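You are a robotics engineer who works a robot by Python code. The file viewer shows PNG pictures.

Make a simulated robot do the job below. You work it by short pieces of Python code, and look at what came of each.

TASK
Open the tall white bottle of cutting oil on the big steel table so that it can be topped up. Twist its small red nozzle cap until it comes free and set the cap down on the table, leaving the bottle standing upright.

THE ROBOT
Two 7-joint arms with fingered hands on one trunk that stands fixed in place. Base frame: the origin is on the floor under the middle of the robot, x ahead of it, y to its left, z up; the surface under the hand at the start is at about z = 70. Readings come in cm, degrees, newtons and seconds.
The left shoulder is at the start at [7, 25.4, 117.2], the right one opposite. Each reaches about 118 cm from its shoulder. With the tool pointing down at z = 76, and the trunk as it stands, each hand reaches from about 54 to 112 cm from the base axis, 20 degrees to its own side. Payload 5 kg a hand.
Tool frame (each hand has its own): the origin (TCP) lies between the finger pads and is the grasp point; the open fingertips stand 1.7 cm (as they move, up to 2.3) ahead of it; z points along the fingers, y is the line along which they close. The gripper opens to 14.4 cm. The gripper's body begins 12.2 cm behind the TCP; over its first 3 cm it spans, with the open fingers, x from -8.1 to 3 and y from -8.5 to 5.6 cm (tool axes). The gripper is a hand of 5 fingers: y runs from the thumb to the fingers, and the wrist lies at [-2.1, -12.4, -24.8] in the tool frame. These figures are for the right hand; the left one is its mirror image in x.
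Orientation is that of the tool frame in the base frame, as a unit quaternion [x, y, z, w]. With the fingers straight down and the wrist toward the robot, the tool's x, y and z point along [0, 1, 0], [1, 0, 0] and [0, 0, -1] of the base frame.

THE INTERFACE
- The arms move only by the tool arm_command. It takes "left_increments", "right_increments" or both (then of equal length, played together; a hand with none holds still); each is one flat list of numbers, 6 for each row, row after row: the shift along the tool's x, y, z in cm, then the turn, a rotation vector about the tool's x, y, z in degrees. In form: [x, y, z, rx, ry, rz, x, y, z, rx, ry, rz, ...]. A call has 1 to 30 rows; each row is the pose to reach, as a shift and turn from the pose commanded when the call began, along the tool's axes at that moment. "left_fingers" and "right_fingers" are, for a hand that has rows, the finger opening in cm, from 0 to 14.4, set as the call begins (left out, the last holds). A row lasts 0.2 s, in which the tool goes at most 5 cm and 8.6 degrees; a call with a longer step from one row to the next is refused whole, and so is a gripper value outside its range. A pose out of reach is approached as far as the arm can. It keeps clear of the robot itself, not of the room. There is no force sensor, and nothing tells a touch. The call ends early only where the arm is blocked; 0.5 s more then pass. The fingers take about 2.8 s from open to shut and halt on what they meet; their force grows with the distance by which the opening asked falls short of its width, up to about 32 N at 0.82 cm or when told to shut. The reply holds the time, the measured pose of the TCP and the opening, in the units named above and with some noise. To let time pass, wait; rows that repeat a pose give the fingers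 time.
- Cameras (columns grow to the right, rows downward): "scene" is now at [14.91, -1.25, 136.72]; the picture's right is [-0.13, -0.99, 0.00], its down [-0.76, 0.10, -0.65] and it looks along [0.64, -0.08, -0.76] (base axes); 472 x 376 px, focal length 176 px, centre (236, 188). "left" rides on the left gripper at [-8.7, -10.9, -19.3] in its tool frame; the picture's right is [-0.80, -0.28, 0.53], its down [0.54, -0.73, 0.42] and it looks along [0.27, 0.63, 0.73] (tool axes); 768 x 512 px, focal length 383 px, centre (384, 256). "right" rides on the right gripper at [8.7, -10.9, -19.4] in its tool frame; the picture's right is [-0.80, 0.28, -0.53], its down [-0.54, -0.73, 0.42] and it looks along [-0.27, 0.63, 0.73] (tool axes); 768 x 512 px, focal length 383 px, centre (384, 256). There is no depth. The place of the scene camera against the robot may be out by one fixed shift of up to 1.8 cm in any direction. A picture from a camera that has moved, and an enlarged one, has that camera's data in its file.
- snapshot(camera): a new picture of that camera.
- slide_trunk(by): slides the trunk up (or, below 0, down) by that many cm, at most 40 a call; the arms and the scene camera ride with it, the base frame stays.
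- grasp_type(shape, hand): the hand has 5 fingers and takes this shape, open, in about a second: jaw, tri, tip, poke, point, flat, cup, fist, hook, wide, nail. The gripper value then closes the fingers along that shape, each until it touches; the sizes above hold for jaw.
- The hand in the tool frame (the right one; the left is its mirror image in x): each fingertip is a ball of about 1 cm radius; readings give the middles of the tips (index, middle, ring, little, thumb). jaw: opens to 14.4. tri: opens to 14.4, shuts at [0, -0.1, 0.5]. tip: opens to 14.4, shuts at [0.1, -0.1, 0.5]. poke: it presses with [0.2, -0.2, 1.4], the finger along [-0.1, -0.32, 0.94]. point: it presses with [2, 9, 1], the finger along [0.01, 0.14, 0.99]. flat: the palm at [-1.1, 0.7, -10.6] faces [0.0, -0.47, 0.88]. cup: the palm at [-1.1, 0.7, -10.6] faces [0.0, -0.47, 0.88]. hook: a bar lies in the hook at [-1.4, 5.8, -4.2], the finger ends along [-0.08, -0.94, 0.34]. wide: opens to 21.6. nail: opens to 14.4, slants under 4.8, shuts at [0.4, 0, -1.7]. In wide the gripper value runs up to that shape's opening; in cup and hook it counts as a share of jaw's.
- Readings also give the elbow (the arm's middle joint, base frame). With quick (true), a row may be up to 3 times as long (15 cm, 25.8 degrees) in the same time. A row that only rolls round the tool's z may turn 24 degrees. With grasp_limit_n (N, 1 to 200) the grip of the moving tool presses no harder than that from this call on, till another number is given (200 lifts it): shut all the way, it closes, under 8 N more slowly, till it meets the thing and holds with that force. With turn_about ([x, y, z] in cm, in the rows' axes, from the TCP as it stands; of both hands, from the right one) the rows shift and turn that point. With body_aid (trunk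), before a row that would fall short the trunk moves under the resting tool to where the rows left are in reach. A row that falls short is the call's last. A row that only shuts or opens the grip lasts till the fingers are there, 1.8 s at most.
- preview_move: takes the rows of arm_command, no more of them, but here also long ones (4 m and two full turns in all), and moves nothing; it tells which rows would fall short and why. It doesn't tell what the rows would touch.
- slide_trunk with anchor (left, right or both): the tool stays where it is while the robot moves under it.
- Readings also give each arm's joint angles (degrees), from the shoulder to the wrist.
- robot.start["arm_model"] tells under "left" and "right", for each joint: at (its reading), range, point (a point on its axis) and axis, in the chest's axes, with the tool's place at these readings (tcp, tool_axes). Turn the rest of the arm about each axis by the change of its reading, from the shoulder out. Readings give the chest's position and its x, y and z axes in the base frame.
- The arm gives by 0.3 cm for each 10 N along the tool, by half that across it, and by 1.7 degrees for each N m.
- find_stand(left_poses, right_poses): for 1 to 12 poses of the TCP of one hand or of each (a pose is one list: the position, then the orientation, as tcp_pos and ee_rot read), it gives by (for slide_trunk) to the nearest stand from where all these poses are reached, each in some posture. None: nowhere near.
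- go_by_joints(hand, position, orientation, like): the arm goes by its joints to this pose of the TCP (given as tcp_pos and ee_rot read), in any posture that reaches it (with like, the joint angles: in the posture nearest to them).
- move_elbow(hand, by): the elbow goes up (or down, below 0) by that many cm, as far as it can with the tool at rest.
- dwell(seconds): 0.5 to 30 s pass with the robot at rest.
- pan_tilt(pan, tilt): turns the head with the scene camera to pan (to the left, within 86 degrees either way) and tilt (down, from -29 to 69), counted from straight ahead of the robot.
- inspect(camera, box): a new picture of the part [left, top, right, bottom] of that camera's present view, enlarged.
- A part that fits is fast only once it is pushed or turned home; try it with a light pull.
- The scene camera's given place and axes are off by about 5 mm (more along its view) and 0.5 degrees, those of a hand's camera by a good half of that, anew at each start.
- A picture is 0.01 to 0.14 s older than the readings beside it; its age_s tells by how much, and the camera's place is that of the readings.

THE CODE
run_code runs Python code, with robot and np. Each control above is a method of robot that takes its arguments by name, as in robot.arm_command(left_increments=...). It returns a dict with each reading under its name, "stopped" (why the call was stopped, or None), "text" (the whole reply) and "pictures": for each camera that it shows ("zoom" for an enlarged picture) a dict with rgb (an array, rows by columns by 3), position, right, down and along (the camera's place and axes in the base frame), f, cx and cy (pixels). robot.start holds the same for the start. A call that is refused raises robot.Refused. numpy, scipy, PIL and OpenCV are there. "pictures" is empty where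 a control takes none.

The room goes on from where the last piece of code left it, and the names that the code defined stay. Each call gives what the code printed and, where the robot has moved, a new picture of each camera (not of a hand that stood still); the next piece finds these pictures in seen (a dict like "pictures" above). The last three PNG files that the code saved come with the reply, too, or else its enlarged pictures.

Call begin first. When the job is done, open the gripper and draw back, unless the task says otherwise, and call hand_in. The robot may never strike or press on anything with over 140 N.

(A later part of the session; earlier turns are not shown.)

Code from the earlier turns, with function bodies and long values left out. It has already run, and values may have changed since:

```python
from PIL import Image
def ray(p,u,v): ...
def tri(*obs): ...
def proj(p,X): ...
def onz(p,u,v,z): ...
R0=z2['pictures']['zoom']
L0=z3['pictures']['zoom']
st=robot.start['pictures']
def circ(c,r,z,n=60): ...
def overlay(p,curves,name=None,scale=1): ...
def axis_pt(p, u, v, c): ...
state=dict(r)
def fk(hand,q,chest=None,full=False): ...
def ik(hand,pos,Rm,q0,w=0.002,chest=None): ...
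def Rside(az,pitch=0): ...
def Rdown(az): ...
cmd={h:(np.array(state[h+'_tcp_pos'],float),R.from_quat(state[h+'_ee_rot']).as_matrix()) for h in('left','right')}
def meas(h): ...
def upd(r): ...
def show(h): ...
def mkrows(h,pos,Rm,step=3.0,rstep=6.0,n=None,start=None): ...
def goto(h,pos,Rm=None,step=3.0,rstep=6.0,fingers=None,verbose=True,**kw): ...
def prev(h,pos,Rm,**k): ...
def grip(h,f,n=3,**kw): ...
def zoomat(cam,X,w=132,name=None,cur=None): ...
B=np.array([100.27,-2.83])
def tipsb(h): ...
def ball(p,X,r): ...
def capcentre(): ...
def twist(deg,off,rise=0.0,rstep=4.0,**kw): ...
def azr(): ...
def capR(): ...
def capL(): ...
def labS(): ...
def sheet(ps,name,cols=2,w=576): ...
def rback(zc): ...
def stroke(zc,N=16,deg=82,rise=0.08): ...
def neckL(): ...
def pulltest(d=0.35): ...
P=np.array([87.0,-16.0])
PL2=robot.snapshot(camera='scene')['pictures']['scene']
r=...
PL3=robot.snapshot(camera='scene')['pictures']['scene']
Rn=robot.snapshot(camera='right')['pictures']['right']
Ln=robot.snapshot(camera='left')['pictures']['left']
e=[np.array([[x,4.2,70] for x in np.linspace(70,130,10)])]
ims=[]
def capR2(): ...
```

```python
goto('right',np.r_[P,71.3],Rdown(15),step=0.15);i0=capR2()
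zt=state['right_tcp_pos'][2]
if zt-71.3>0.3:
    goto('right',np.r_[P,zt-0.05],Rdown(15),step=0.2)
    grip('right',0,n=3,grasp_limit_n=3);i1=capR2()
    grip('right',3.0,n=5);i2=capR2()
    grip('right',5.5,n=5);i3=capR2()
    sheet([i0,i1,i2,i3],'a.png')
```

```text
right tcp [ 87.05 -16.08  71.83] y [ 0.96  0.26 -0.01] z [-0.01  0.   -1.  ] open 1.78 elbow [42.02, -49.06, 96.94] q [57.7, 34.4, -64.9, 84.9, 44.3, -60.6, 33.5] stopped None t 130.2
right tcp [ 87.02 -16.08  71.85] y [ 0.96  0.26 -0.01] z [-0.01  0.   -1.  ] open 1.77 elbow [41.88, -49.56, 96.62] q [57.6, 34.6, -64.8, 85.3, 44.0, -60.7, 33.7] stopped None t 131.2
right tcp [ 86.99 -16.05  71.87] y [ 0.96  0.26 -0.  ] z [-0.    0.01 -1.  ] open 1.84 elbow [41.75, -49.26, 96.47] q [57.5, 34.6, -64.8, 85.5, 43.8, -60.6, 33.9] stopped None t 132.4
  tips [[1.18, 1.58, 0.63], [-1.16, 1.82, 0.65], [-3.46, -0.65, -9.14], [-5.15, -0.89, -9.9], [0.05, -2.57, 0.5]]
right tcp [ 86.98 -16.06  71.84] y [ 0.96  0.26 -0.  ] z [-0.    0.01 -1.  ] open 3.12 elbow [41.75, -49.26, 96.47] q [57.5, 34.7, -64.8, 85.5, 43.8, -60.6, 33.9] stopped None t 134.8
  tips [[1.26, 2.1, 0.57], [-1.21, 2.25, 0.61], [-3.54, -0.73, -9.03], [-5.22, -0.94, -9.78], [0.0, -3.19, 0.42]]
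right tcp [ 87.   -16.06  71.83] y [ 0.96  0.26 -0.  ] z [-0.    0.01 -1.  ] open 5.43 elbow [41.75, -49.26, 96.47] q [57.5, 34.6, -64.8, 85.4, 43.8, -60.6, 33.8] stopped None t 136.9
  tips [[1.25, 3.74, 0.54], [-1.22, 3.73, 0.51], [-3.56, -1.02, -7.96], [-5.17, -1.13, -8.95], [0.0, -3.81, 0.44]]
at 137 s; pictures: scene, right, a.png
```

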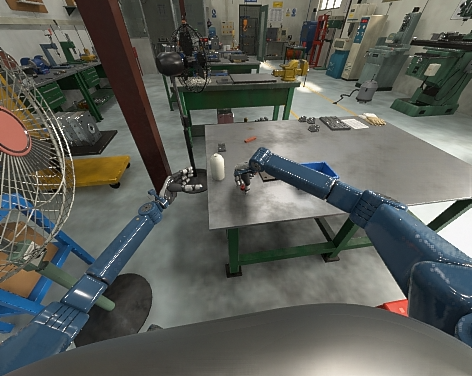

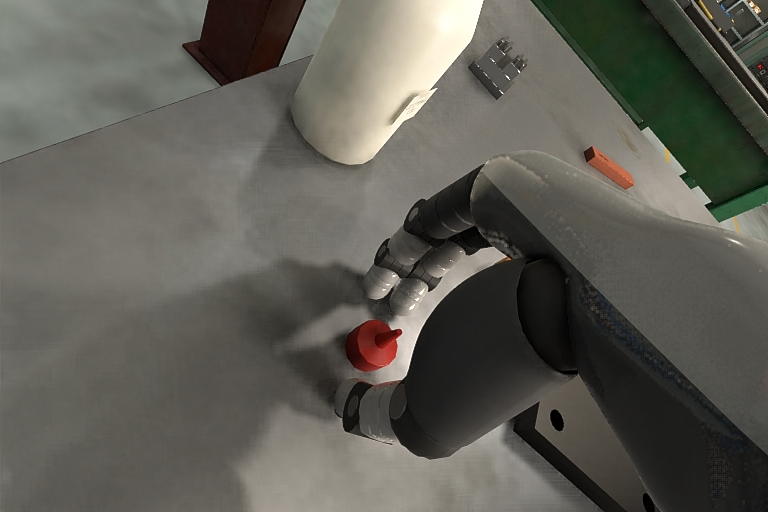

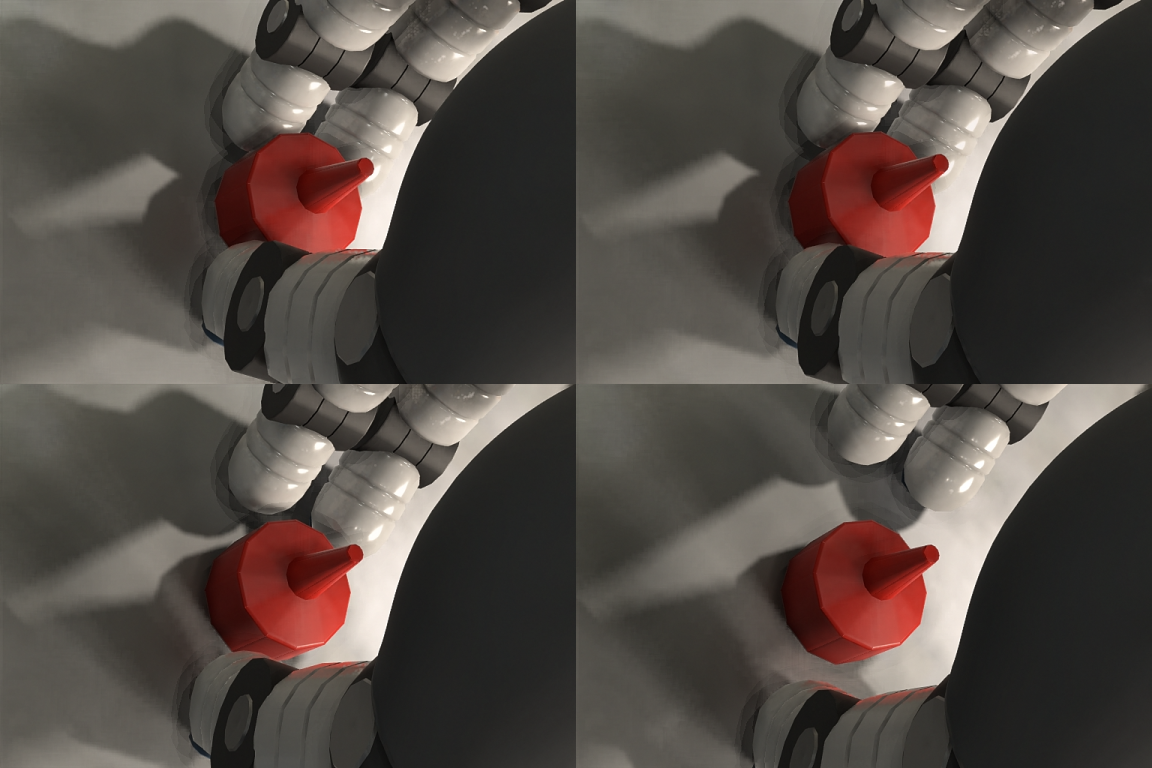

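```python
goto('right',np.r_[P,80],Rdown(15),step=1.2)
goto('right',np.array([79,-26,100.]),Rdown(5),step=2.5,fingers=14.4)
upd(robot.dwell(seconds=2));show('left');print(tipsb('left'))
zs=robot.inspect(camera='scene',box=[195,120,345,240])['pictures']['zoom']
Rf=robot.snapshot(camera='right')['pictures']['right']
zr=zoomat('right',np.array([95,-8,75.]),380)
zl=zoomat('left',np.array([100,-2.8,78.]),300)
print('plate etc start',[onz(st['right'],u,v,z) for u,v,z in[(299,229,79),(311,271,71.5),(354,343,71.5),(387,142,71),(278,95,72)]])
pts=[onz(st['right'],u,v,z) for u,v,z in[(299,229,79),(311,271,71.5),(354,343,71.5),(387,142,71),(278,95,72)]]
overlay(Rf,[circ(p,0.5,p[2]) for p in pts]+[circ(B,4,70)],'a.png')
Image.fromarray(zs['rgb']).resize((944,752),Image.BICUBIC).save('b.png');Image.fromarray(zr['rgb']).save('c.png')
```

```text
right tcp [ 87.01 -16.01  79.95] y [ 0.96  0.26 -0.  ] z [-0.    0.01 -1.  ] open 5.5 elbow [42.85, -50.42, 99.97] q [62.3, 35.9, -63.1, 89.3, 47.6, -67.0, 33.8] stopped None t 140.9
right tcp [ 79.   -26.2  100.17] y [0.99 0.1  0.01] z [ 0.01  0.   -1.  ] open 13.56 elbow [38.8, -58.54, 108.51] q [71.8, 49.1, -55.0, 106.3, 57.3, -85.9, 42.4] stopped None t 143.5
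left tcp [89.73  9.82 79.13] y [ 0.94  0.33 -0.  ] z [ 0.33 -0.94  0.02] open 13.71 elbow [28.93, 44.16, 79.99] q [26.9, 26.5, -33.9, 78.5, -44.6, 10.2, 170.9] stopped None t 145.6
[[97.35 12.06 79.96]
 [97.64 12.02 77.55]
 [97.54 12.51 75.22]
 [96.23 14.45 73.09]
 [82.08  6.77 79.14]]
plate etc start [array([101.51, -24.74,  79.  ]), array([101.23, -30.46,  71.5 ]), array([ 93.98, -42.15,  71.5 ]), array([143.08, -31.86,  71.  ]), array([131.6 ,  -7.95,  72.  ])]
at 146 s; pictures: scene, right, a.png, b.png, c.png
```

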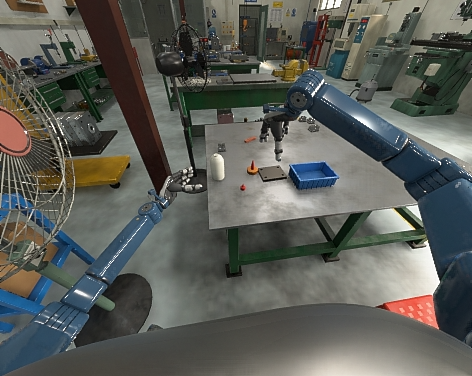

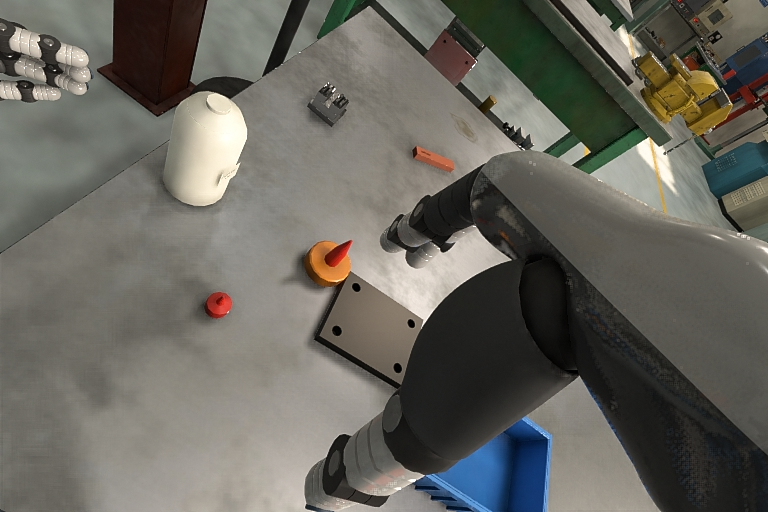

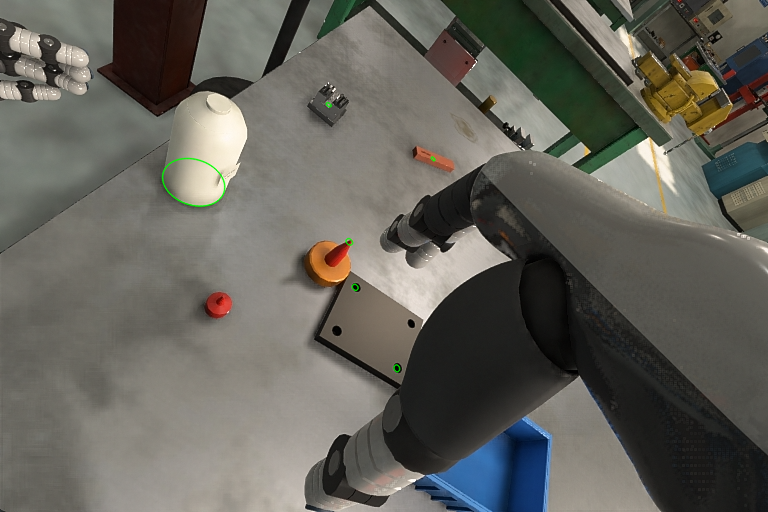

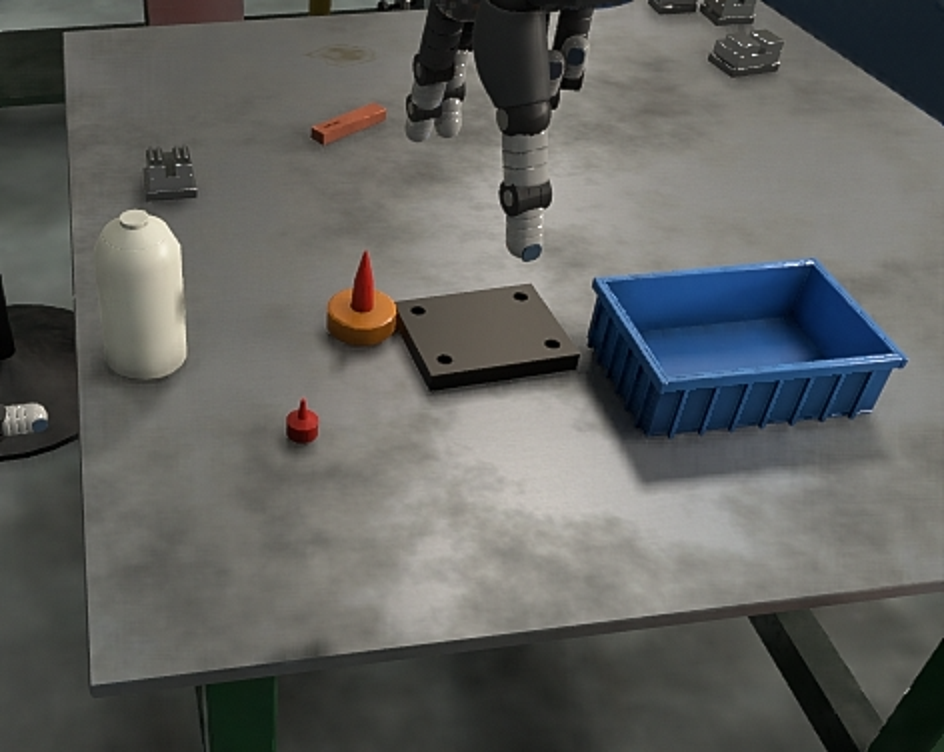

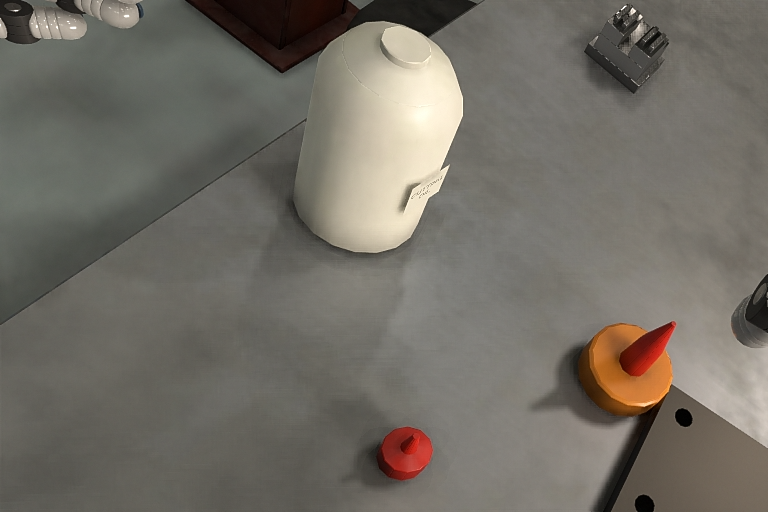

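Request:
hand_in()

```text
Handed in.
```

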